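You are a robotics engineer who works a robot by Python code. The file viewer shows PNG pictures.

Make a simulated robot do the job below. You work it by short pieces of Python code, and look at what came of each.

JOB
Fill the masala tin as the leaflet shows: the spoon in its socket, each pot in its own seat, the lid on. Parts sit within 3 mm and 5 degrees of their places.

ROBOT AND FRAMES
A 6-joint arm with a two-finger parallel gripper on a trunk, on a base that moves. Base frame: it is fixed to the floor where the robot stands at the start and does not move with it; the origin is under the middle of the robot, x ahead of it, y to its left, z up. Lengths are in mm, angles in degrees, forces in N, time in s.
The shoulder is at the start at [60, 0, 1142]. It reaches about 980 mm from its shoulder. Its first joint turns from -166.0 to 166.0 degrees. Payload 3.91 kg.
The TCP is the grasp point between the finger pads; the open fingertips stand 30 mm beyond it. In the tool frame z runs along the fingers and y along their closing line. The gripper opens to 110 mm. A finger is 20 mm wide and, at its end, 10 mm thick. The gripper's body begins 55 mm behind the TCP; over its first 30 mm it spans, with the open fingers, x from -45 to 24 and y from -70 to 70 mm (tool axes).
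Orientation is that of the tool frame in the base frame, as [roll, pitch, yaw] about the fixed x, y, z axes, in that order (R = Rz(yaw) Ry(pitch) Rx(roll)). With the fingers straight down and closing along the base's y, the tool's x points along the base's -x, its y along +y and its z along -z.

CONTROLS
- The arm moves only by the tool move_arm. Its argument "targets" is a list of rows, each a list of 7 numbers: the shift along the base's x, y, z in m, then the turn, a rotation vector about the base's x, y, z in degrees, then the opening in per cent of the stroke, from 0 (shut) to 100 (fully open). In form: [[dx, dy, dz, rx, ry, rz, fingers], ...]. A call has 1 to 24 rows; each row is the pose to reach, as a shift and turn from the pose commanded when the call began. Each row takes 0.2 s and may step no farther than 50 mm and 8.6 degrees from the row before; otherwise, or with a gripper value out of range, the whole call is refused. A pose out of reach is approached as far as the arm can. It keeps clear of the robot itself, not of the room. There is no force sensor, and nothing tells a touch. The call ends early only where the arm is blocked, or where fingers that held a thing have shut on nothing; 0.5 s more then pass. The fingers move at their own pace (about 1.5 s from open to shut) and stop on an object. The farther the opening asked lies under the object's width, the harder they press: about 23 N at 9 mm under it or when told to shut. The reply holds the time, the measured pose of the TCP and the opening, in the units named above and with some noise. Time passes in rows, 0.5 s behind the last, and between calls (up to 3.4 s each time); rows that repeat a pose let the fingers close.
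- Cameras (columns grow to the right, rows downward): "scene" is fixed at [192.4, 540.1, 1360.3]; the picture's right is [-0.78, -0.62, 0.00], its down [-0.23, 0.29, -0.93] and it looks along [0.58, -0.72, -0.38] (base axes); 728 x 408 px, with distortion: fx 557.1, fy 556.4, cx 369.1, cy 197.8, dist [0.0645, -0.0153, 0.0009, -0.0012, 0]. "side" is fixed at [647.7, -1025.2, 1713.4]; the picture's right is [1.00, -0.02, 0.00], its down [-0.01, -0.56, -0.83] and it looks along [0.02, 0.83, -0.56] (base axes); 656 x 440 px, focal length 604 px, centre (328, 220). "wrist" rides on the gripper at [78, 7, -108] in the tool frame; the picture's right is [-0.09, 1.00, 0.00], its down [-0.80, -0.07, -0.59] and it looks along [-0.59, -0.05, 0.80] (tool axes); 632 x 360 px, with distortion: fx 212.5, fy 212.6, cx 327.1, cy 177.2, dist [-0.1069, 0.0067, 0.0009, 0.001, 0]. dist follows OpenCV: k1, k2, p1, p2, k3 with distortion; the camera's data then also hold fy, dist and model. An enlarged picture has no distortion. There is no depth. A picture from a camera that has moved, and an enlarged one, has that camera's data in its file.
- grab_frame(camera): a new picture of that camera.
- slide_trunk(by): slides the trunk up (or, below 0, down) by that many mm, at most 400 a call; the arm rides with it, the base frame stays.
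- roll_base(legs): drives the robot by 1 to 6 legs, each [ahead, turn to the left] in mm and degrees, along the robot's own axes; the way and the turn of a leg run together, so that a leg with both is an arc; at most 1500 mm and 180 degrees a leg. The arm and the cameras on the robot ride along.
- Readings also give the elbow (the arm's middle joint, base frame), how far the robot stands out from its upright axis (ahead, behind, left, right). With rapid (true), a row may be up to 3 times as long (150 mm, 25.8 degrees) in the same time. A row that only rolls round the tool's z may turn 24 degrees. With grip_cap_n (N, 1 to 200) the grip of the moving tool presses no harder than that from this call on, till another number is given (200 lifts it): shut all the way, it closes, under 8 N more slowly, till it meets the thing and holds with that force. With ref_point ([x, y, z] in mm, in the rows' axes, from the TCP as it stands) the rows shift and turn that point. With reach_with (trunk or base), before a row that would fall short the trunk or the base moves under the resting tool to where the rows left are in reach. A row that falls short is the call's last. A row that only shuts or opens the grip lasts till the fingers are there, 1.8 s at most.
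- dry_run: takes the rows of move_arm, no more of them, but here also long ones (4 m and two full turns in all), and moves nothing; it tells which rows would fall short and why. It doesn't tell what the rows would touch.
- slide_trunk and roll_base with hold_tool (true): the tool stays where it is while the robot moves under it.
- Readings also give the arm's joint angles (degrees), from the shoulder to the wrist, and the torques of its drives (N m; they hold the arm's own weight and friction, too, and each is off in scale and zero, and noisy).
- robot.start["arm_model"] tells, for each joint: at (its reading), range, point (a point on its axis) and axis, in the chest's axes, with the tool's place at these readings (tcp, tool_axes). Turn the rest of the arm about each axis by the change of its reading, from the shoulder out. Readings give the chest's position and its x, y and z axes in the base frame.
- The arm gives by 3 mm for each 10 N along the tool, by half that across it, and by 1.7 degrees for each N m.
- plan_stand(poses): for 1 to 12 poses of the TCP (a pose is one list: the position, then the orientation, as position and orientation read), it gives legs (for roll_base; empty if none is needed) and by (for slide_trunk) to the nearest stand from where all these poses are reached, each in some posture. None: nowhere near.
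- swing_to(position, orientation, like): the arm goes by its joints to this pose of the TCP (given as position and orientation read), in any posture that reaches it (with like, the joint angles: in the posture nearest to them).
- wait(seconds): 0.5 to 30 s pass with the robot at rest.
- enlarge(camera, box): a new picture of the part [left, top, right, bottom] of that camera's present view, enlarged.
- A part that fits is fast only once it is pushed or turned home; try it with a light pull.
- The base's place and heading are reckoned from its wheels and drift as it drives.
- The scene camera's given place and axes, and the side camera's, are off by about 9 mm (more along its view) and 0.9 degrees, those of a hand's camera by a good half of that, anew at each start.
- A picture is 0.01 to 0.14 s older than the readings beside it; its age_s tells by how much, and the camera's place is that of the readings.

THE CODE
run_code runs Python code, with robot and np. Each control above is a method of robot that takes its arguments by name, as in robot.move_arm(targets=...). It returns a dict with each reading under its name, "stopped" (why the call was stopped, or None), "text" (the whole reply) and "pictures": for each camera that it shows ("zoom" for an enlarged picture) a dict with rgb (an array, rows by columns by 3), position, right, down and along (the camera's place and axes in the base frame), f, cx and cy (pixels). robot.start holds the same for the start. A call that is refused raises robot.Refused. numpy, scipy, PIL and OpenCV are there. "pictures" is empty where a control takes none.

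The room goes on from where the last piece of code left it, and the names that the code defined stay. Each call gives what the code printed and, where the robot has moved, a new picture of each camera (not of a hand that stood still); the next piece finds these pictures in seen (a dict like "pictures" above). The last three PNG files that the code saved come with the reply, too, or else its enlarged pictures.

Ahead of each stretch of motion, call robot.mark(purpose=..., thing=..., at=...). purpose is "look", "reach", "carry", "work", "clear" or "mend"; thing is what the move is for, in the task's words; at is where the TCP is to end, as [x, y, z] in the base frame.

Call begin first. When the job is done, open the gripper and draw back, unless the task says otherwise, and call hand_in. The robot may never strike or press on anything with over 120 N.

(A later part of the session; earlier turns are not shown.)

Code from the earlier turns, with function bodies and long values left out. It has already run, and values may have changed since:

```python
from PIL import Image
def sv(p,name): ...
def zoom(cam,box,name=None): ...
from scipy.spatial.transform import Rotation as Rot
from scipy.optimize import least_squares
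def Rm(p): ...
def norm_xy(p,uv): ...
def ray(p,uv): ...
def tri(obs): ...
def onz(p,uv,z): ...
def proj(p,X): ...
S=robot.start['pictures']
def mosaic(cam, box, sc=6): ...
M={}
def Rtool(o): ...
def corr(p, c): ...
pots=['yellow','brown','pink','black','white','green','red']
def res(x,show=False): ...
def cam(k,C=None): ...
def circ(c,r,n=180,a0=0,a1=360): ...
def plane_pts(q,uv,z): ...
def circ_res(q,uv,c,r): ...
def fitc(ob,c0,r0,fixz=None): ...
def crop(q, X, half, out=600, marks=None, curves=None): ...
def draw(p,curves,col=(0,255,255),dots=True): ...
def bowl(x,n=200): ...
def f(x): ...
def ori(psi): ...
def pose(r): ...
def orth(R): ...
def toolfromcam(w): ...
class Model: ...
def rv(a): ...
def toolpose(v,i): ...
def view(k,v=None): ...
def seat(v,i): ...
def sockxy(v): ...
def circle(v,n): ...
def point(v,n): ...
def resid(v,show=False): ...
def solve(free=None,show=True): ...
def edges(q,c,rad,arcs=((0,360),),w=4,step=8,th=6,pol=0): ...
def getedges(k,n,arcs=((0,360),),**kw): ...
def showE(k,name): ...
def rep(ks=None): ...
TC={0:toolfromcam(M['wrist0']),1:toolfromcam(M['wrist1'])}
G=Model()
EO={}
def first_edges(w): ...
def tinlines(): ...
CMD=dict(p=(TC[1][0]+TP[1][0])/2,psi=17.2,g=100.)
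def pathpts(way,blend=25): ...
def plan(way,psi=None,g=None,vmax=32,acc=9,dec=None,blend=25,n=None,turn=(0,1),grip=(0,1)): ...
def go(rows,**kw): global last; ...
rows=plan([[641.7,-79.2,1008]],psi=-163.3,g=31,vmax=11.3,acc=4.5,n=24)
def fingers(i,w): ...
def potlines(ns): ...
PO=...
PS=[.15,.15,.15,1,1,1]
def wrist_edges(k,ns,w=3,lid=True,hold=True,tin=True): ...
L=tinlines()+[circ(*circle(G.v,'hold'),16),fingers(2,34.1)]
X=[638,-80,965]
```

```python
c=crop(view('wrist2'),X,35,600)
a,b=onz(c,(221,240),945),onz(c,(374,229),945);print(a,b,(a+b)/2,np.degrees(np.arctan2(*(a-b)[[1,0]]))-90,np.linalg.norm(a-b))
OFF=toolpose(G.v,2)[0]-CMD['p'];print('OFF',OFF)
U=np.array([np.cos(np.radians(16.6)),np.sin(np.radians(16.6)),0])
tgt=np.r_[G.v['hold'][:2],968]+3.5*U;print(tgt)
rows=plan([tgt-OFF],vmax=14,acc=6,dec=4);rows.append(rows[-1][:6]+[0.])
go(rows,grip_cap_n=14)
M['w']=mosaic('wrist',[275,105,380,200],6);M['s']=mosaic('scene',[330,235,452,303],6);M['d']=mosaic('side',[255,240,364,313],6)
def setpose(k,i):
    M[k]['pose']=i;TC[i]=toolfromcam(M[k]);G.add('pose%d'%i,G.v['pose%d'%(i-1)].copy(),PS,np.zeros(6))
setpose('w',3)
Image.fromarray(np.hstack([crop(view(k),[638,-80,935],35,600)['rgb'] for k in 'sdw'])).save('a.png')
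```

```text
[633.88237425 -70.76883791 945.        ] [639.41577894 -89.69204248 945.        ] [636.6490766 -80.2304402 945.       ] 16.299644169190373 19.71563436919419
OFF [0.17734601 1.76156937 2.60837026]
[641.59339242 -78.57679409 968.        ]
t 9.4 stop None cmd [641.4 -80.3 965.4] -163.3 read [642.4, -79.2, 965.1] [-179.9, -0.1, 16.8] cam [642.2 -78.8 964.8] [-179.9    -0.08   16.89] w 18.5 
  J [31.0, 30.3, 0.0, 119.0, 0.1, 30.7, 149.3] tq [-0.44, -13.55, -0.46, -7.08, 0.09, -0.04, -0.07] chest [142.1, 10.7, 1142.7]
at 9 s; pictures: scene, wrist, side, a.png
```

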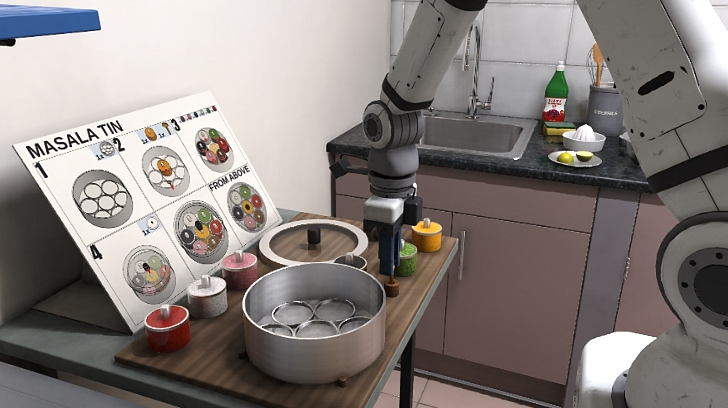

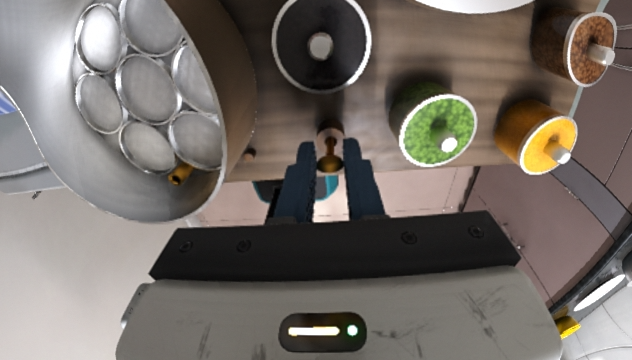

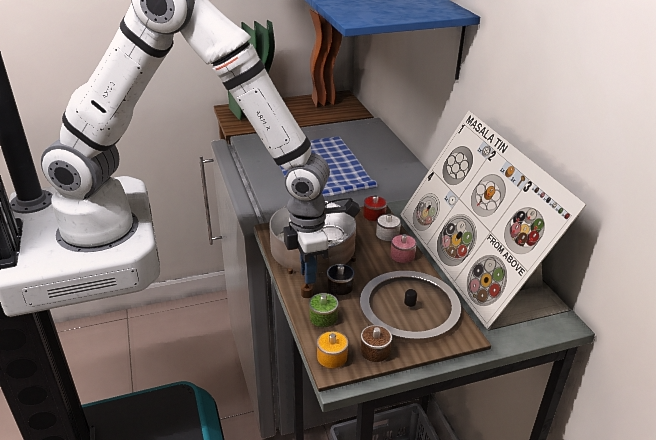

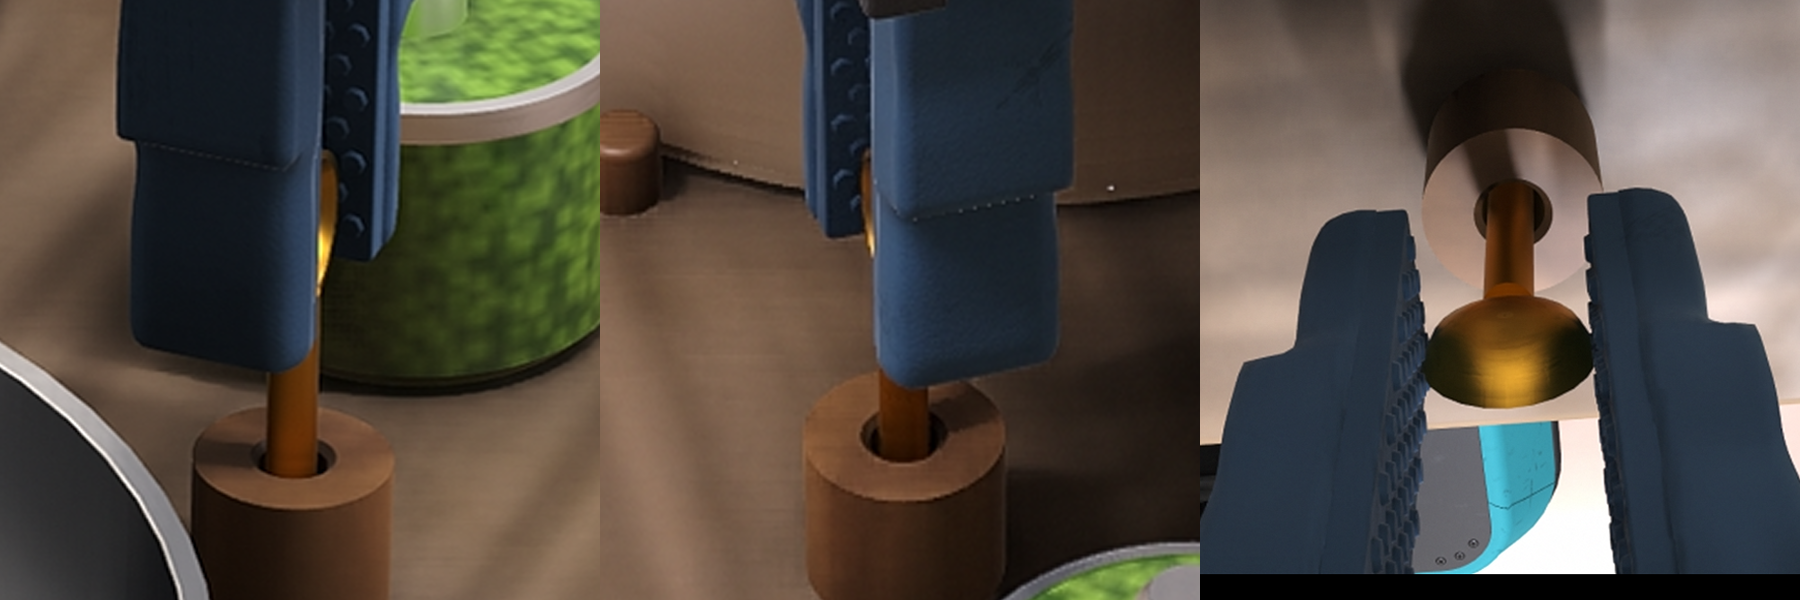

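```python
NP=[2]
def locate(ns,box=(90,2,560,215),lid=True,hold=True,w0=7,init=None):
    NP[0]+=1;i=NP[0];k='wrist%d'%i
    M[k]=mosaic('wrist',list(box),3);M[k]['pose']=i;TC[i]=toolfromcam(M[k])
    G.add('pose%d'%i,np.r_[0,0,0,CMD['p']+OFF-TC[i][0]] if init is None else init,PS,np.zeros(6))
    for w in (w0,4,2.5):
        wrist_edges(k,ns,w,lid,hold);solve(['pose%d'%i],False)
    p,R=toolpose(G.v,i);e=np.concatenate([circ_res(view(k),uv,*circle(G.v,n)) for (kk,n),uv in EO.items() if kk==k])
    print(k,'tool',p.round(2),Rot.from_matrix(R).as_euler('xyz',degrees=True).round(2),'corr',G.v['pose%d'%i].round(2),'sd',G.sd['pose%d'%i].round(2),'tool-cmd',(p-CMD['p']).round(2),'n',len(e),'med',np.median(np.abs(e)).round(2))
    return k,p,R
k,p3,R3=locate(['black','green','yellow','brown'],hold=False)
spoon_in_tool=R3.T@(np.r_[G.v['hold'][:2],914.3]-p3);print(spoon_in_tool)
OFF=p3-CMD['p']
sk=sockxy(G.v);print(sk)
tgt=np.r_[sk,1050]+3.5*U
robot.mark(purpose='carry',thing='spoon',at=[float(tgt[0]),float(tgt[1]),970.])
rows=plan([np.r_[CMD['p'][:2],1056],tgt-OFF],vmax=30,acc=8,blend=45);print(np.round(np.array(rows)[:,:3]*1000))
print(robot.dry_run(targets=rows)['text'])
```

```text
wrist3 tool [641.48 -77.88 967.01] [-179.9    -0.09   16.85] corr [ 0.   -0.01 -0.03 -0.67  0.9   2.2 ] sd [0.04 0.06 0.02 0.06 0.06 0.11] tool-cmd [0.06 2.46 1.62] n 188 med 0.23
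[-3.6739843   0.77532438 52.69995892]
[574.24732829  56.36700739]
[[  0.   0.   4.]
 [  0.   0.  14.]
 [  0.   0.  32.]
 [ -0.   1.  56.]
 [ -5.  12.  80.]
 [-16.  35.  88.]
 [-28.  60.  87.]
 [-40.  85.  86.]
 [-50. 107.  85.]
 [-58. 122.  84.]
 [-62. 132.  83.]
 [-64. 135.  83.]]
every row is in reach
at 9 s; pictures: scene, wrist, side, 156_zoom.png, 157_zoom.png, 158_zoom.png
```

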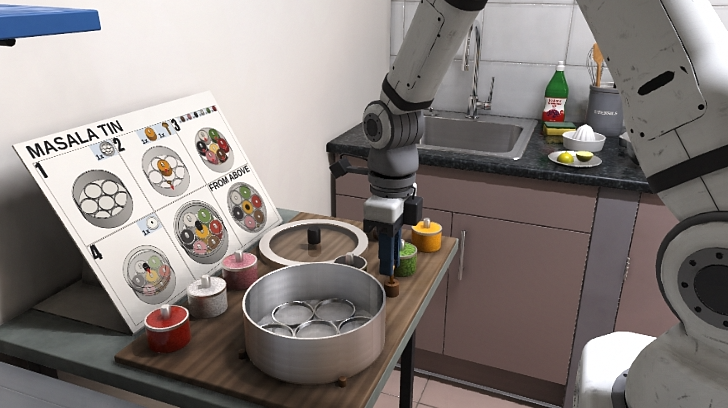

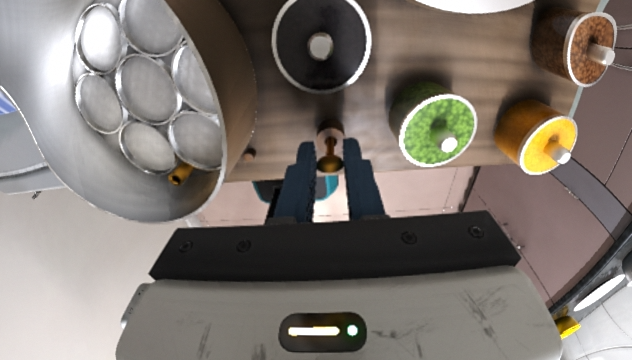

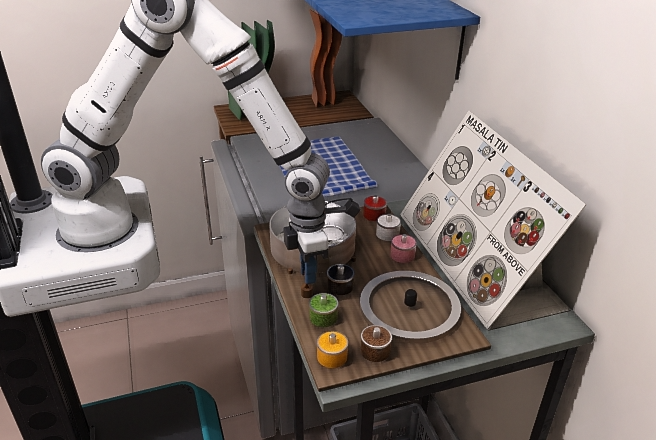

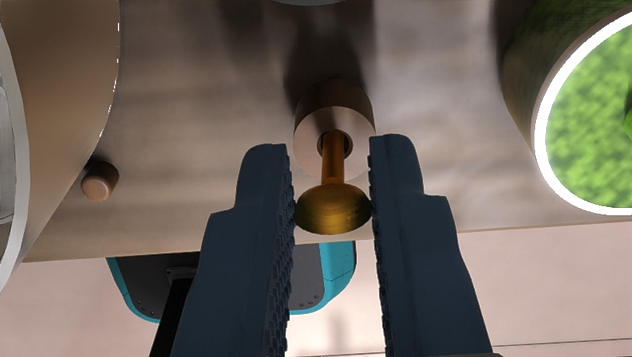

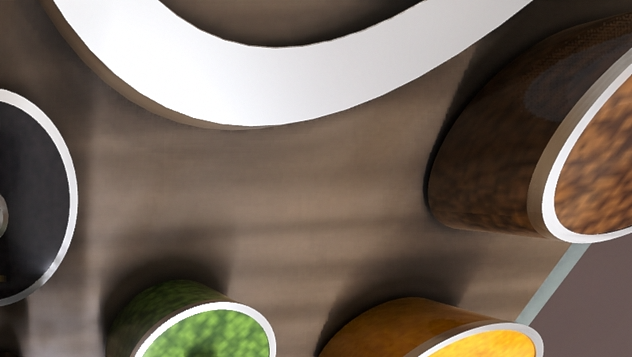

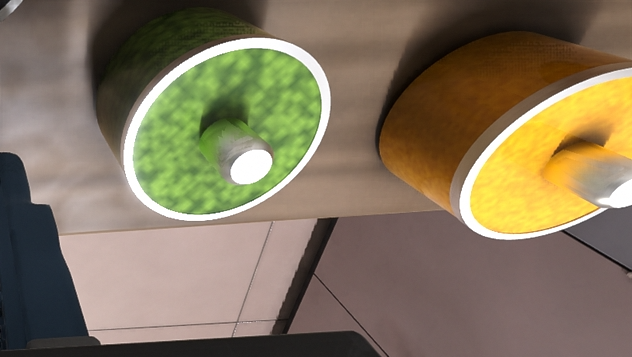

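```python
go(rows)
k,p4,R4=locate(['black','green'],lid=False,hold=True)
M['w']=mosaic('wrist',[275,90,380,190],6);M['w']['pose']=NP[0]
u=proj(corr(S['scene'],G.v['scene']),np.r_[sk,1000])[0];M['s']=mosaic('scene',[u[0]-61,u[1]-50,u[0]+61,u[1]+50],6)
u=proj(corr(S['side'],G.v['side']),np.r_[sk,1000])[0];M['d']=mosaic('side',[u[0]-54,u[1]-36,u[0]+54,u[1]+36],6)
ax=np.array([np.r_[sk,z] for z in np.arange(920,1040,5)])
cr=[crop(view(k),np.r_[sk,995],35,600) for k in 'sd']+[crop(view('w'),np.r_[sk,975],35,600)]
Image.fromarray(np.hstack([draw(c,[ax,circ(*circle(G.v,'sock'),16)]) for c in cr])).save('a.png')
```

```text
t 12.3 stop None cmd [ 577.5   54.9 1048.4] -163.3 read [578.6, 55.8, 1048.2] [-179.9, -0.2, 16.8] cam [ 578.5   56.8 1049.6] [-179.85   -0.15   16.81] w 18.5 
  J [13.3, 12.6, 0.0, 129.8, 0.1, 37.5, 167.0] tq [-0.17, -9.73, -0.64, -7.81, 0.12, 0.05, -0.06] chest [141.8, 10.7, 1142.7]
wrist4 tool [ 578.19   55.79 1050.86] [-179.95   -0.08   16.81] corr [-0.12  0.04 -0.   -0.34 -1.06  1.24] sd [0.04 0.1  0.03 0.26 0.13 0.17] tool-cmd [0.65 0.88 2.47] n 166 med 0.18
at 12 s; pictures: scene, wrist, side, a.png
```

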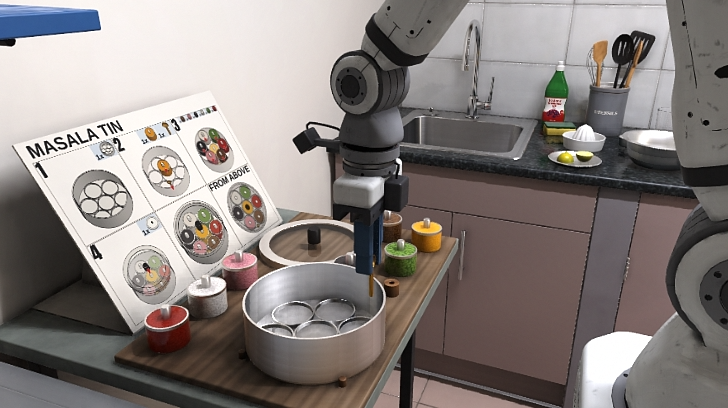

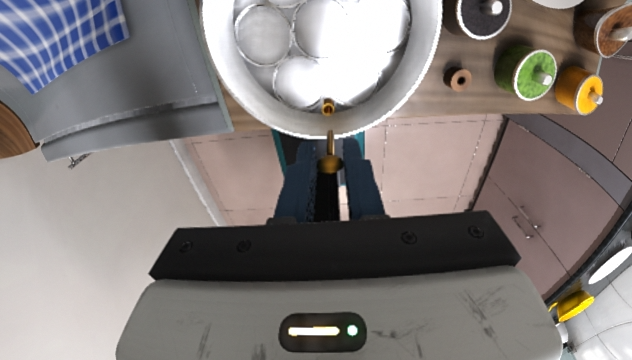

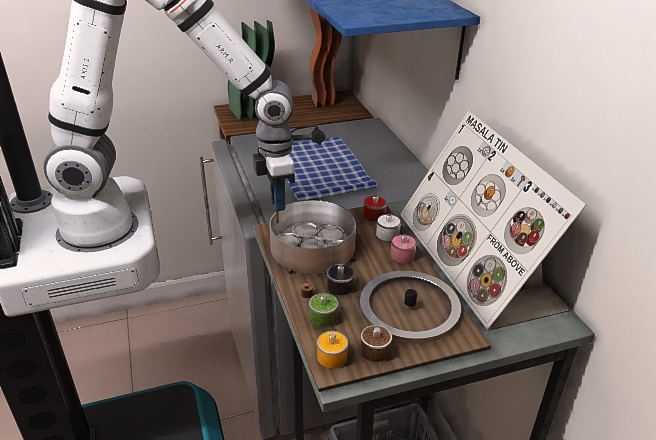

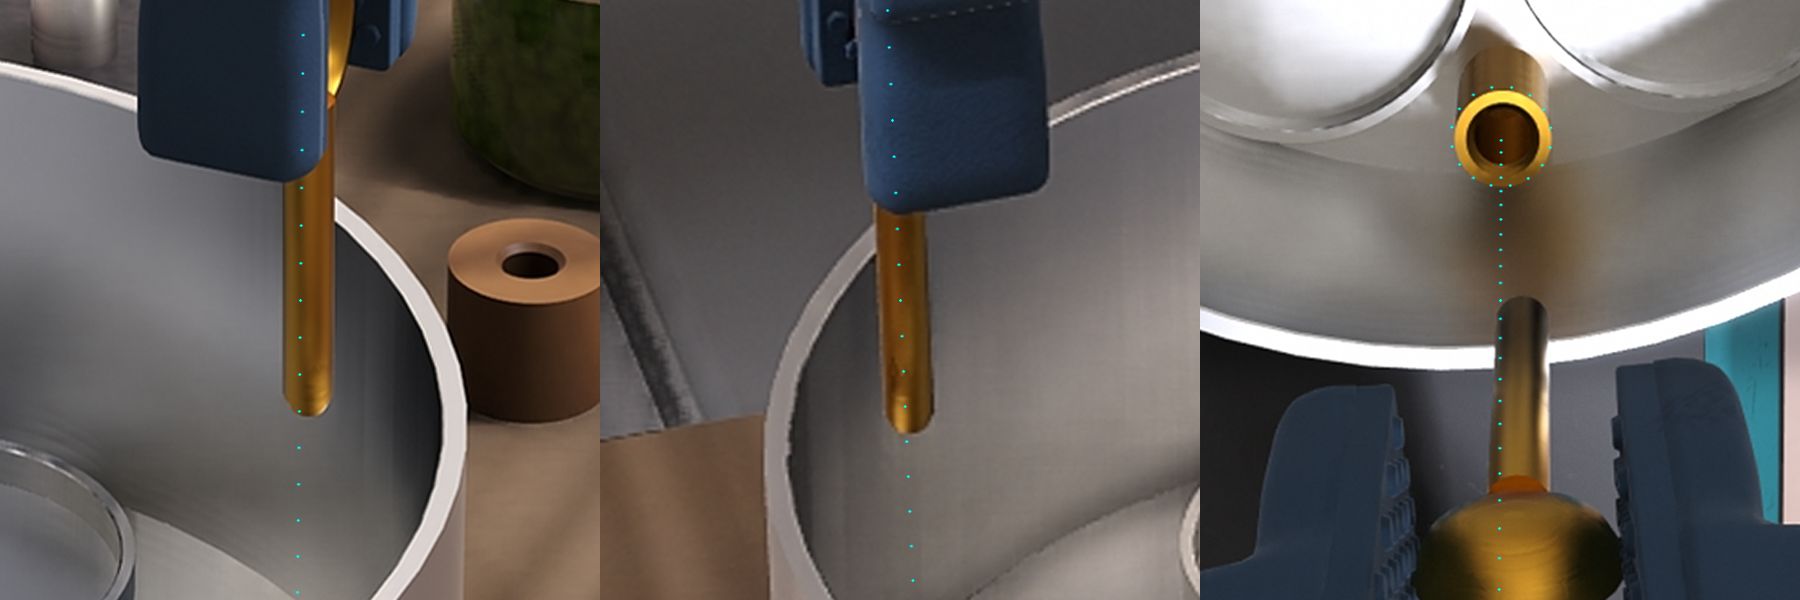

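```python
M['w4']=M['w']
getedges('w4','sock','far',w=3,step=12);getedges('w4','sock:n','near',w=3,step=12,pol=-1)
getedges('wrist2','sock','far',w=2,step=15,pol=1);getedges('wrist3','sock','far',w=2,step=15)
solve(show=False);rep(['zb','tin','tind','ang','pitch','sock','wrist','pose1','pose2','pose3','pose4'])
sk=sockxy(G.v);print('socket',sk,circle(G.v,'sock'))
def re(c,k):
    q=view(k);c=dict(c)
    for n in['position','right','down','along']:c[n]=q[n]
    return c
cr=[re(c,k) for c,k in zip(cr,'sdw')]
tip,e=tri([(cr[0],(307.5,409)),(cr[1],(309.5,425)),(cr[2],(323,313))]);print('tip',tip,e)
# stem axis: planes through the centre lines
def axis_fit(lines):
    def f(x):
        r=[]
        for c,uvs in lines:
            u=proj(c,[[x[0],x[1],980],[x[2],x[3],1015]]);d=u[1]-u[0];d/=np.linalg.norm(d)
            r+=[d[0]*(uv[1]-u[0][1])-d[1]*(uv[0]-u[0][0]) for uv in uvs]
        return r
    s=least_squares(f,np.r_[sk,sk]);return s.x,s.fun
print(axis_fit([(cr[0],[(308,390),(310,200)]),(cr[1],[(309,405),(301,220)]),(cr[2],[(323,330),(320,470)])]))
print(toolpose(G.v,4)[0],toolpose(G.v,3)[0])
Image.fromarray(draw(crop(view('w4'),circle(G.v,'sock')[0],15,500),[circ(*circle(G.v,'sock'),16)])).save('a.png')
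```

```text
zb [893.47] [0.64]
tin [650.58  79.33] [0.56 0.57]
tind [67.14 94.71 91.89] [0.11 0.21 0.21]
ang [16.72] [0.14]
pitch [60.37] [0.38]
sock [79.42 25.06  6.99] [0.22 0.33 0.07]
wrist [ 0.25  0.25  0.03 -1.59 -2.48  7.16] [0.07 0.09 0.08 0.28 0.22 0.28]
pose1 [-0.01 -0.02  0.03  0.12  0.75 -1.68] [0.07 0.08 0.07 0.57 0.56 0.55]
pose2 [ 0.01 -0.03  0.01 -0.   -1.09  0.81] [0.07 0.08 0.07 0.53 0.52 0.5 ]
pose3 [ 0.03  0.01 -0.02 -0.29  0.81  1.22] [0.07 0.09 0.07 0.53 0.52 0.54]
pose4 [-0.1   0.02 -0.01 -0.13 -0.74  0.41] [0.08 0.11 0.08 0.57 0.55 0.49]
socket [574.52249356  56.47997844] (array([574.52249356,  56.47997844, 918.53817359]), np.float64(6.994074618010796))
tip [575.03178586  54.17226076 977.83264788] [0.06840025190453451, 0.0888422325922357, 0.08505542148407363]
(array([575.05793071,  54.07386719, 574.85569701,  54.68860272]), array([0.13505076, 1.45749637, 0.13934596, 1.28333609, 0.26013013, 0.51714969]))
[ 578.40055185   56.10473663 1050.02721304] [641.85840141 -77.97078025 966.01967554]
at 12 s; pictures: a.png
```

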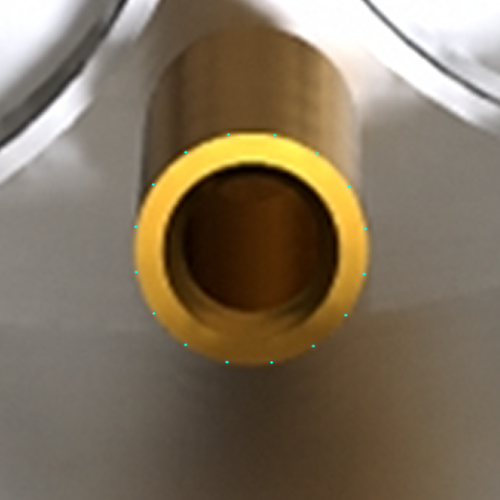

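```python
tip_tool=toolpose(G.v,4)[1].T@(np.r_[575.05,54.15,977.3]-toolpose(G.v,4)[0]);print(tip_tool)
d=np.r_[sk-[575.0,54.3],-55.5]
go(plan([CMD['p']+d*[1,1,.5],CMD['p']+d],vmax=16,acc=6,dec=4))
OFF=np.array([0.7,1.7,1.2])
k,p,R=locate(['black','green'],lid=False,hold=True,box=(120,2,600,215))
print('tip',p+R@tip_tool,'socket',sk)
M['w']=mosaic('wrist',[275,105,380,165],6);M['w']['pose']=NP[0]
sv(crop(view('w'),circle(G.v,'sock')[0],30,600),'a.png')
for kk in ['wrist2','wrist3','scene0']:
    q=view(kk);e=edges(q,np.r_[G.v['tin'],G.v['zb'][0]+3],G.v['tind'][2],[(0,360)],w=5,step=2,th=4)
    zs=np.arange(890,902,.25);sc=[np.sum(np.abs(circ_res(q,e,np.r_[G.v['tin'],z],G.v['tind'][2]))<.6) for z in zs];print(kk,zs[np.argmax(sc)],max(sc))
```

```text
[-3.90365438  0.97643773 72.71934242]
t 13.9 stop None cmd [577.1  57.1 992.9] -163.3 read [578.8, 57.4, 991.8] [-179.9, -0.1, 16.8] cam [579.3  59.6 992.1] [-179.96   -0.03   16.78] w 18.5 
  J [13.0, 19.8, 0.0, 131.8, 0.1, 28.4, 167.3] tq [-0.28, -10.89, -0.52, -6.21, 0.05, -0.04, -0.08] chest [142.1, 10.7, 1142.7]
wrist5 tool [578.56  57.93 994.38] [-179.92   -0.11   16.84] corr [ 0.06 -0.07  0.06 -0.7  -1.7   2.32] sd [0.03 0.08 0.03 0.16 0.11 0.14] tool-cmd [1.5  0.84 1.5 ] n 140 med 0.3
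tip [575.21599672  55.99857823 921.655758  ] socket [574.52249356  56.47997844]
wrist2 897.25 26
wrist3 895.75 12
scene0 897.0 34
at 14 s; pictures: scene, wrist, side, a.png
```

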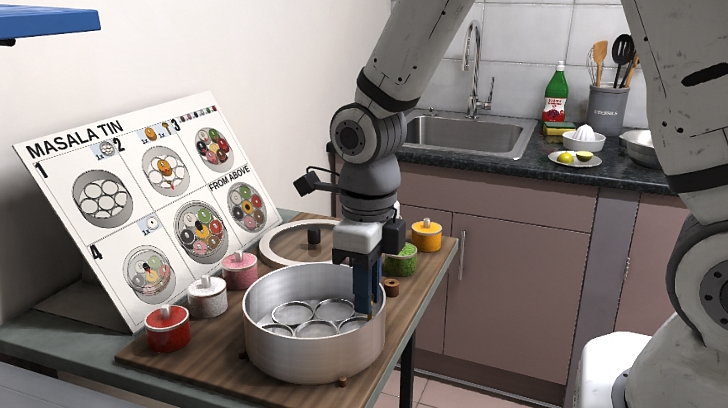

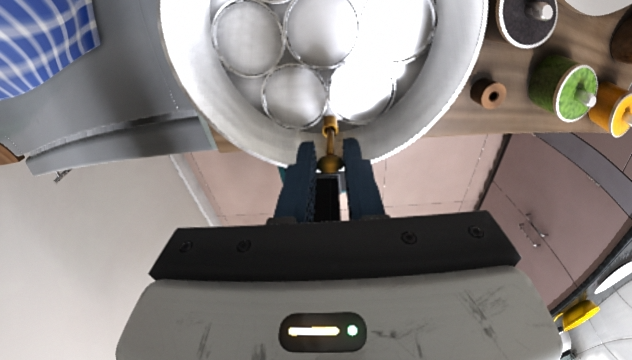

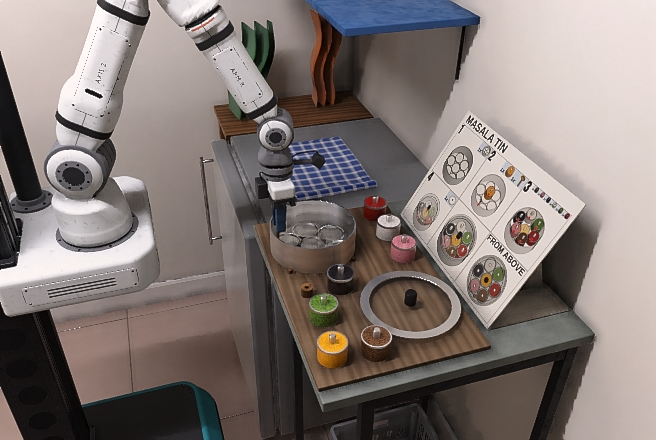

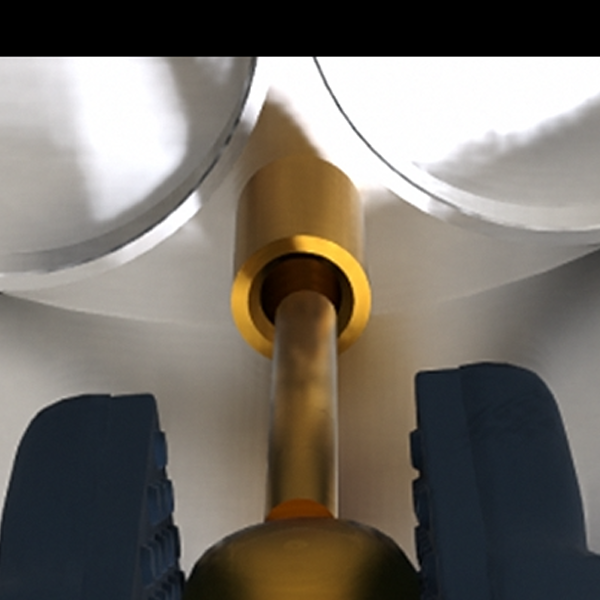

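```python
go(plan([CMD['p']+[-.6,.4,-5],CMD['p']+[-.6,.3,-24.8]],vmax=6,acc=3,dec=2,blend=2))
OFF=np.array([1.2,1.2,1.3])
k,p,R=locate(['black','green'],lid=False,hold=True,box=(100,2,600,215))
print('tip',p+R@tip_tool,'socket',sk)
M['w']=mosaic('wrist',[275,115,380,185],6);M['w']['pose']=NP[0]
M['s']=mosaic('scene',[305,275,427,343],6)
Image.fromarray(np.hstack([crop(view('w'),np.r_[sk,928],30,600)['rgb'],crop(view('s'),np.r_[sk,965],35,600)['rgb']])).save('a.png')
```

```text
t 15.6 stop None cmd [576.5  57.4 968.1] -163.3 read [578.6, 58.5, 967.9] [-179.8, 0.0, 16.8] cam [578.4  58.6 968.4] [180.     0.03  16.87] w 18.5 
  J [13.0, 23.4, 0.0, 132.3, 0.1, 24.3, 167.3] tq [-0.24, -11.31, -0.47, -5.65, 0.08, -0.05, -0.05] chest [142.2, 10.7, 1142.7]
wrist6 tool [578.25  58.09 969.4 ] [-179.9    -0.03   16.85] corr [ 0.12 -0.03 -0.03 -0.16 -0.5   0.96] sd [0.02 0.07 0.03 0.13 0.09 0.11] tool-cmd [1.79 0.7  1.32] n 134 med 0.28
tip [574.79575189  56.15328318 896.67675202] socket [574.52249356  56.47997844]
at 16 s; pictures: scene, wrist, side, a.png
```

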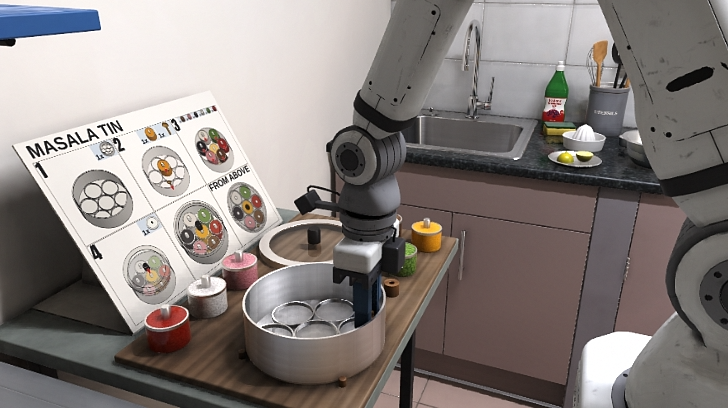

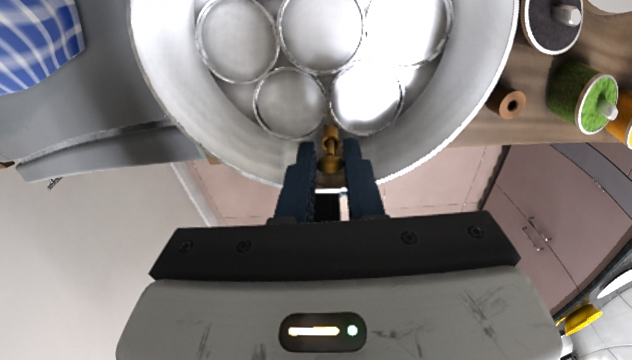

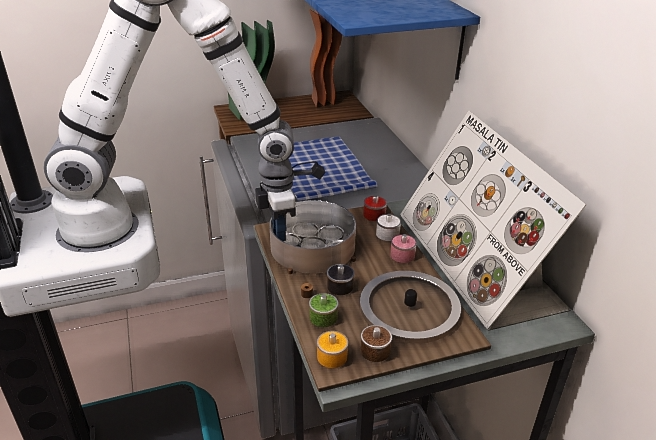

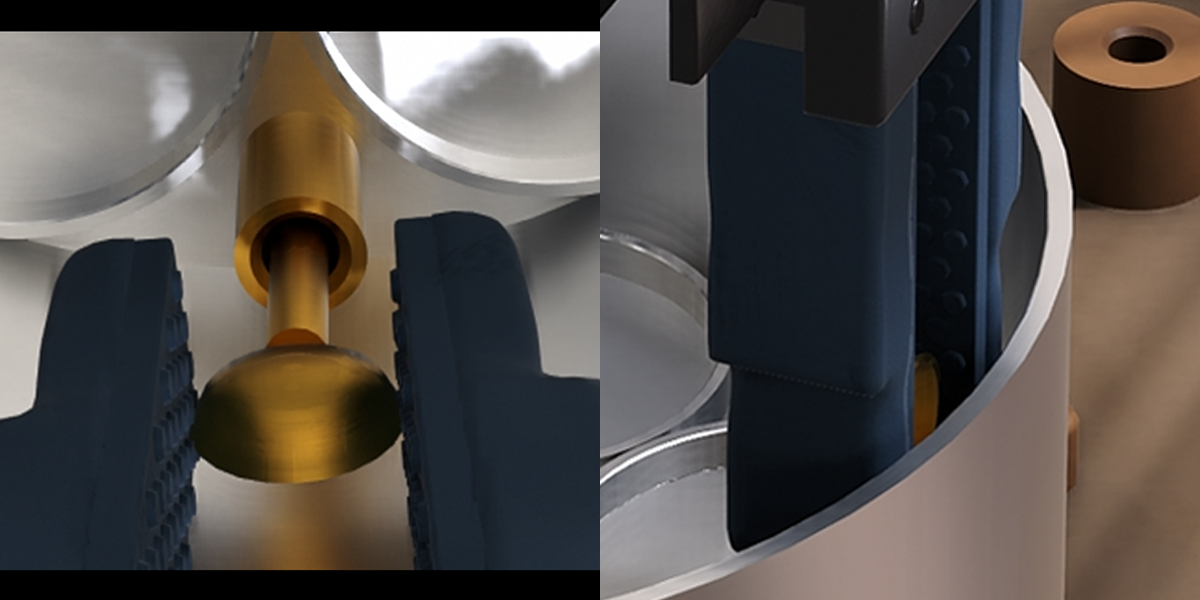

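```python
fl=lambda a:[round(float(x),1) for x in a]
def release(g,z=1003):
    robot.mark(purpose='clear',thing=THING[0],at=fl(np.r_[CMD['p'][:2],z]))
    up=plan([np.r_[CMD['p'][:2],z]],vmax=16,acc=7)
    return go([[0,0,0,0,0,0,g]]+[r[:6]+[g] for r in up])
THING=['spoon']
release(22.5,1005)
M['w']=mosaic('wrist',[275,90,380,160],6);k,p,R=locate(['black','green'],lid=False,hold=True,box=(100,2,600,215));M['w']['pose']=NP[0]
M['s']=mosaic('scene',[305,275,427,343],6)
ax=np.array([np.r_[sk,z] for z in np.arange(918.5,960,5)])
Image.fromarray(np.hstack([draw(crop(view('w'),np.r_[sk,935],30,600),[ax]),draw(crop(view('s'),np.r_[sk,965],35,600),[ax])])).save('a.png')
```

```text
t 17.4 stop None cmd [ 576.5   57.4 1005. ] -163.3 read [579.8, 57.5, 1003.4] [-179.9, -0.1, 16.7] cam [ 578.5   59.  1006.1] [-179.99   -0.11   16.85] w 24.6 
  J [12.9, 18.3, 0.0, 131.4, 0.1, 30.3, 167.4] tq [-0.79, -10.18, -0.55, -7.02, 0.07, 0.08, 0.0] chest [142.0, 10.7, 1142.7]
wrist7 tool [ 578.77   58.24 1005.86] [-179.92   -0.15   16.84] corr [ 0.08 -0.02 -0.01  0.23 -0.78 -0.2 ] sd [0.03 0.08 0.03 0.18 0.11 0.14] tool-cmd [2.31 0.85 0.86] n 150 med 0.26
at 17 s; pictures: scene, wrist, side, a.png
```

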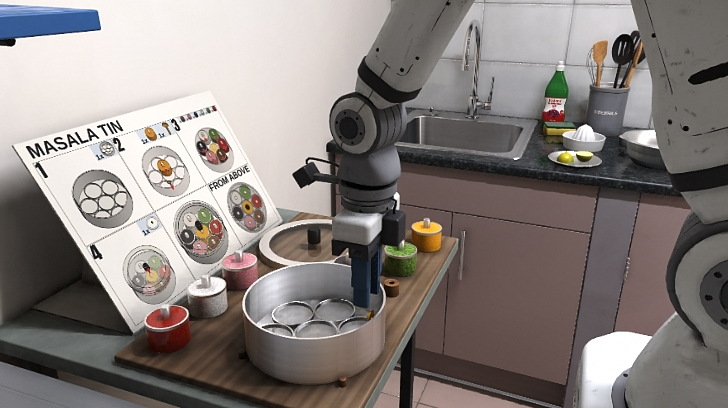

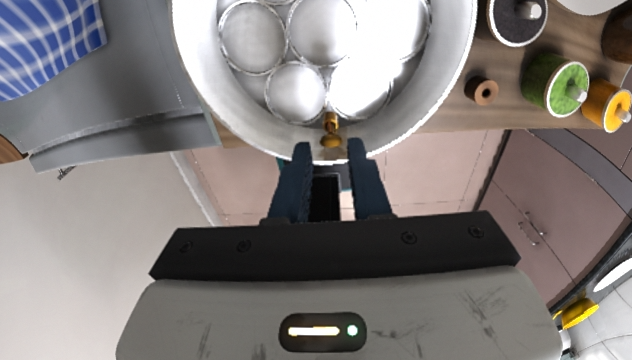

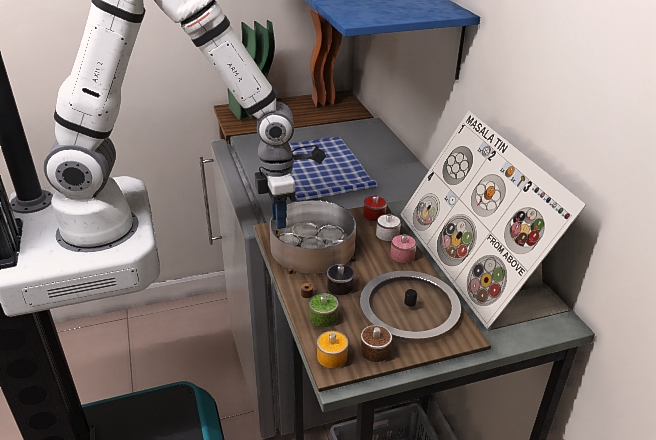

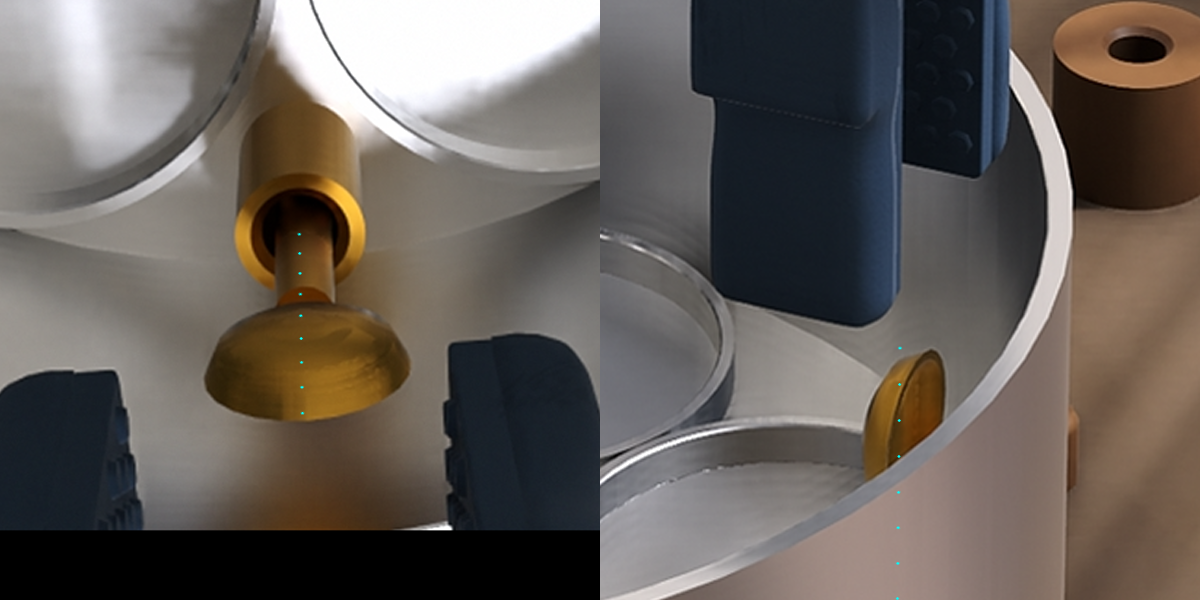

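```python
solve(show=False);rep(['zb','tin','tind','ang','pitch','potd','wrist']+pots)
ZB=G.v['zb'][0]
def pick(n,off,psi=-150):
    THING[0]=n+' pot';t=np.r_[G.v[n],ZB+40+3.5+30];robot.mark(purpose='reach',thing=THING[0],at=fl(t));c=t-off
    rows=plan([np.r_[c[:2],1022],c],psi=psi,g=30,vmax=42,acc=11,dec=7,blend=30,turn=(0,.8),grip=(0.05,.4))
    rows.append(rows[-1][:6]+[0.]);return go(rows,grip_cap_n=22)
OFF=np.array([.6,1.8,1.0])
pick('yellow',OFF)
k,p,R=locate(['black','green','brown'],lid=True,hold=True,box=(60,2,480,215))
def held(k,n,p,R,guess=None,polo=-1):
    # pose of the held pot's rim in the wrist picture
    q=view(k);c=p+R@(np.array([0,0,33.5]) if guess is None else guess);ro,ri=G.v['potd'][1:3]
    d=q['position']-c;a=np.degrees(np.arctan2(d[1],d[0]));arcs=[(a-85,a+85)]
    for w in (7,3,2):
        eo=edges(q,c,ro,arcs,w=w,step=4,pol=polo);ei=edges(q,c,ri,arcs,w=w,step=4,pol=1) if n!='white' else np.zeros((0,2))
        f=lambda x:np.r_[circ_res(q,eo,x,ro) if len(eo) else [],circ_res(q,ei,x,ri) if len(ei) else [],(x[2]-c[2])*30]
        s=least_squares(f,c,loss='cauchy',f_scale=.7);c=s.x
    t=R.T@(c-p);print('held',n,c.round(2),'in tool',t.round(2),len(eo),len(ei),np.median(np.abs(s.fun)).round(2));return c,t
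c,ht=held(k,'yellow',p,R,np.array([0,0,p[2]-ZB-40]));print(G.v['yellow'])
Image.fromarray(draw(crop(view(k),c,50,600),[circ(c,G.v['potd'][1],36)])).save('a.png')
```

```text
zb [892.88] [0.5]
tin [650.78  79.79] [0.43 0.43]
tind [67.17 94.86 92.04] [0.09 0.2  0.2 ]
ang [16.7] [0.13]
pitch [60.47] [0.38]
potd [40.   27.48 25.24 56.12  4.5 ] [0.   0.06 0.05 0.18 2.  ]
wrist [ 0.22  0.29  0.03 -1.44 -2.38  7.  ] [0.06 0.08 0.08 0.25 0.2  0.28]
yellow [ 685.58 -252.18] [0.63 0.69]
brown [ 764.53 -238.73] [0.67 0.72]
pink [849.8   46.52] [0.65 0.64]
black [707.14 -58.87] [0.45 0.47]
white [825.24 127.31] [0.66 0.66]
green [ 671.43 -149.82] [0.5  0.53]
red [800.94 208.21] [0.69 0.71]
t 21.3 stop None cmd [ 685.  -254.   965.4] -150.0 read [687.3, -254.4, 964.3] [-179.9, 0.2, 30.1] cam [ 686.9 -252.9  965.2] [-179.95    0.15   30.12] w 11.9 
  J [47.4, 40.7, 0.0, 97.5, -0.2, 42.0, 119.9] tq [-0.55, -16.35, -0.55, -8.29, 0.06, 0.01, -0.04] chest [142.1, 10.7, 1142.7]
wrist8 tool [ 686.54 -251.16  965.75] [-179.78    0.18   30.2 ] corr [ 0.13  0.11  0.08 -0.35  1.71  0.54] sd [0.04 0.06 0.02 0.09 0.06 0.12] tool-cmd [1.56 2.82 0.38] n 151 med 0.26
held yellow [ 685.42 -251.57  932.88] in tool [-1.07 -0.08 32.87] 41 42 0.54
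[ 685.58048581 -252.17897436]
at 21 s; pictures: scene, wrist, side, a.png
```

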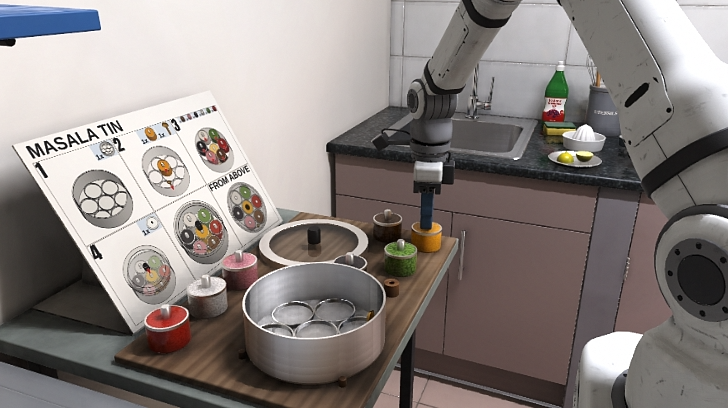

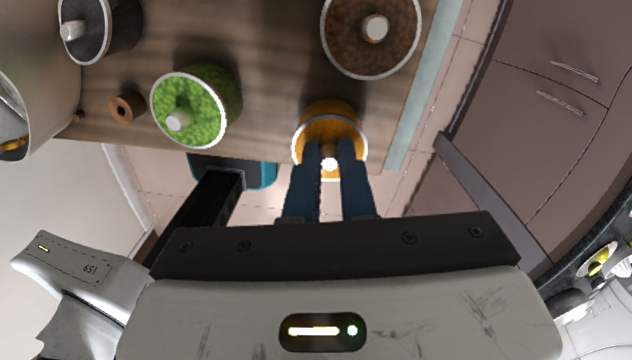

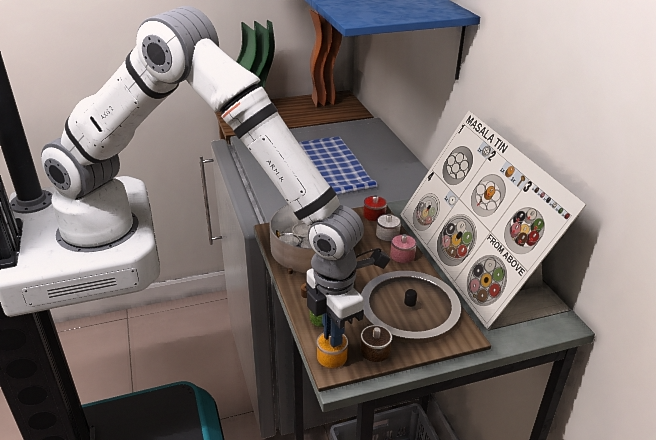

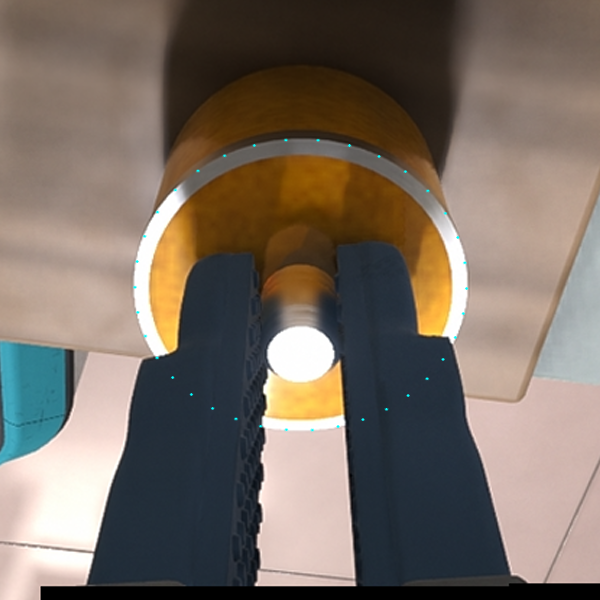

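```python
SE=dict(yellow=-1,brown=0,red=1,green=2,white=3,black=4,pink=5)
def Rpsi(psi): return Rtool(ori(psi))
def clearance(rows,ht,off,others):
    # least vertical gap between the pot's bottom and the tin's rim / other knobs on the way
    P=np.vstack([[0,0,0],np.array(rows)[:,:3]*1000])+CMD['p']+off+Rpsi(CMD['psi'])@ht-[0,0,40]
    P=np.vstack([np.linspace(a,b,10) for a,b in zip(P[:-1],P[1:])]);out={}
    m=np.abs(np.linalg.norm(P[:,:2]-G.v['tin'],axis=1)-93.4)<1.4+27.5+.5;out['rim']=(P[m,2]-ZB-67.2).min().round(1)
    for o in others:
        m=np.linalg.norm(P[:,:2]-G.v[o],axis=1)<57
        if m.any():out[o]=(P[m,2]-ZB-56).min().round(1)
    return out
TODO=list(pots)
def carry(n,ht,off,zt=1058):
    TODO.remove(n);t=np.r_[seat(G.v,SE[n]),ZB+9.4+4+40]-Rpsi(CMD['psi'])@ht;c=t-off
    robot.mark(purpose='carry',thing=n+' pot',at=fl(t-[0,0,10]))
    rows=plan([np.r_[CMD['p'][:2],zt],np.r_[c[:2],zt+6],c],vmax=36,acc=10,dec=5,blend=30)
    cl=clearance(rows,ht,off,TODO);print(len(rows),cl);assert min(cl.values())>7
    return go(rows)
OFF=np.array([1.5,1.0,0.6])
carry('yellow',ht,OFF)
k,p,R=locate(['black','green'],lid=False,hold=True,box=(100,2,600,260))
c,ht=held(k,'yellow',p,R,ht);print('err',c[:2]-seat(G.v,-1))
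def fixedcheck(n,c,k,extra=[]):
    out=[];E=[]
    for cm,kk in(('scene','s'),('side','d')):
        u=proj(corr(S[cm],G.v[cm]),c)[0];H,W=S[cm]['rgb'].shape[:2];M[kk]=mosaic(cm,[u[0]-W/12,u[1]-H/12,u[0]+W/12,u[1]+H/12],6)
    L=[circ(c,G.v['potd'][1],36),circ(*circle(G.v,'seat:%d'%SE[n]),36)]+extra
    Image.fromarray(np.hstack([draw(crop(view(kk),c-[0,0,10],48,600),L) for kk in('s','d',k)])).save('a.png')
fixedcheck('yellow',c,k)
```

```text
19 {'rim': np.float64(29.5), 'black': np.float64(39.6), 'green': np.float64(37.8)}
t 25.6 stop None cmd [650.2  79.3 978.5] -150.0 read [650.8, 80.0, 978.6] [-179.9, 0.2, 30.1] cam [652.4  81.2 978.2] [-179.92    0.21   30.15] w 11.8 
  J [10.9, 28.7, 0.0, 118.9, 0.0, 32.7, 156.1] tq [-0.41, -13.53, -0.44, -7.32, 0.03, 0.05, -0.01] chest [142.1, 10.8, 1142.7]
wrist9 tool [650.63  79.92 979.04] [-179.87    0.21   30.17] corr [ 0.05  0.03  0.01 -1.77 -1.25  0.85] sd [0.03 0.08 0.02 0.08 0.06 0.07] tool-cmd [0.39 0.67 0.49] n 160 med 0.24
held yellow [649.44  79.43 946.17] in tool [-1.16 -0.09 32.88] 4 36 0.06
err [-1.33546804 -0.3607241 ]
at 26 s; pictures: scene, wrist, side, a.png
```

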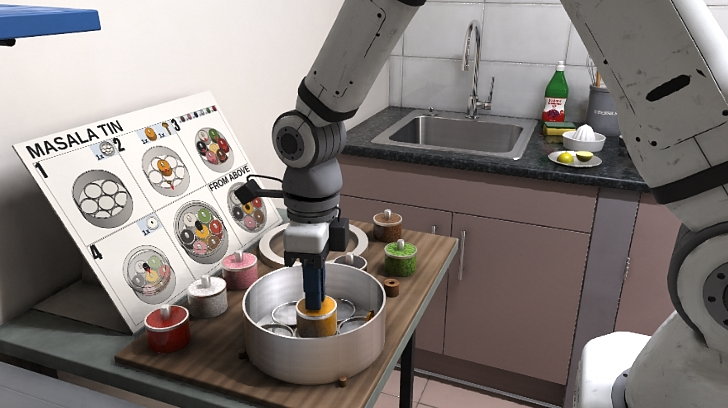

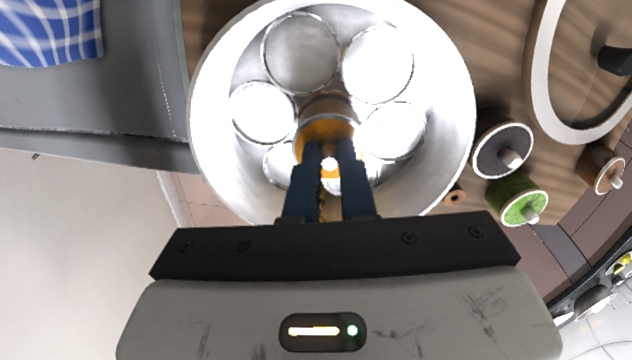

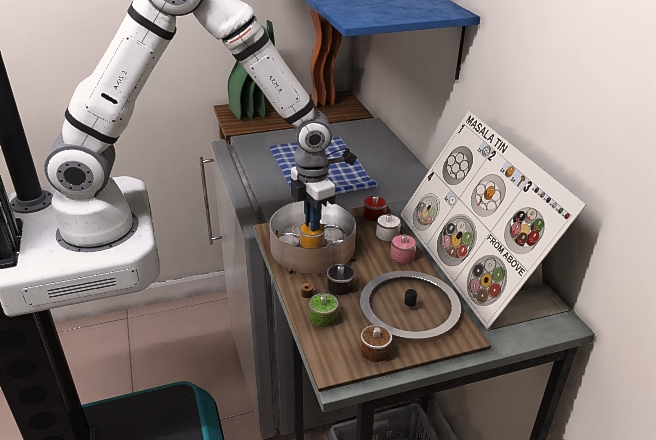

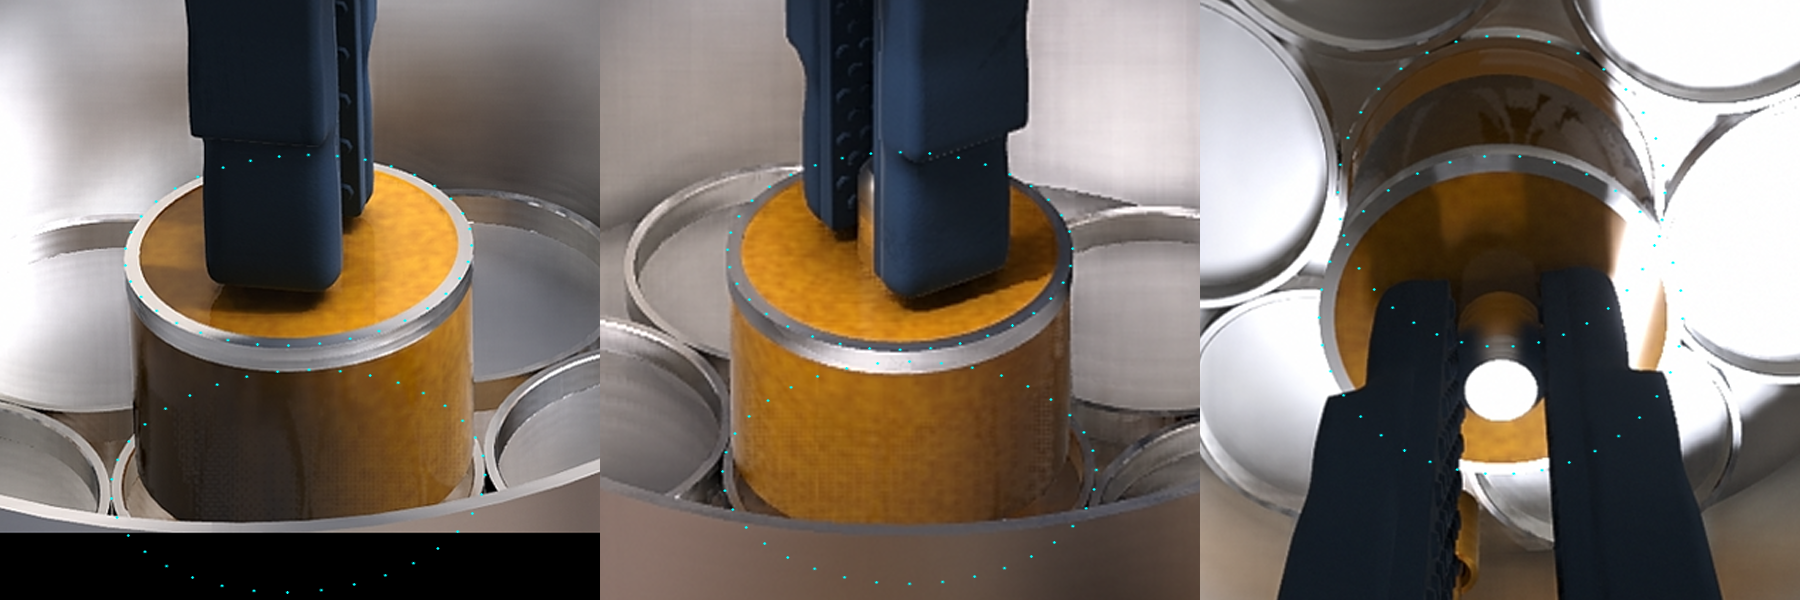

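```python
def setdown(n,c,zf=3.0):
    e=seat(G.v,SE[n])-c[:2];dz=ZB+zf+40-c[2];assert np.linalg.norm(e)<4 and -14<dz<-6
    return go([[e[0]/1000,e[1]/1000,f*dz/1000,0,0,0,0.] for f in (.2,.55,.85,1.)])
setdown('yellow',c);OFF=np.array([.5,.7,.5])
k,p,R=locate(['black','green'],lid=False,hold=False,box=(100,2,600,260))
c,_=held(k,'yellow',p,R,ht);print('err',c[:2]-seat(G.v,-1),c[2]-ZB)
fixedcheck('yellow',c,k)
Image.fromarray(draw(crop(view('wrist9'),np.r_[G.v['tin']+[15,5],902],125,1100),[circ(*circle(G.v,'seat:%d'%i),40) for i in range(-1,6)],(255,0,0))).save('b.png')
```

```text
t 26.7 stop None cmd [651.6  79.6 968.3] -150.0 read [653.2, 80.2, 968.7] [-179.9, 0.2, 30.1] cam [652.7  83.2 969.2] [-179.82    0.19   30.13] w 11.8 
  J [10.8, 30.0, 0.0, 118.6, 0.0, 31.6, 156.3] tq [-0.78, -11.77, -0.43, -6.44, 0.0, -0.06, 0.0] chest [141.8, 10.7, 1142.8]
wrist10 tool [652.61  81.29 969.77] [-179.87    0.2    30.18] corr [-0.05 -0.02  0.04 -0.1  -1.88  0.58] sd [0.03 0.08 0.03 0.07 0.06 0.08] tool-cmd [1.03 1.68 1.52] n 133 med 0.2
held yellow [651.42  80.81 936.9 ] in tool [-1.16 -0.11 32.88] 5 36 0.07
err [0.64012974 1.02282243] 44.023546539213726
at 27 s; pictures: scene, wrist, side, a.png, b.png
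```

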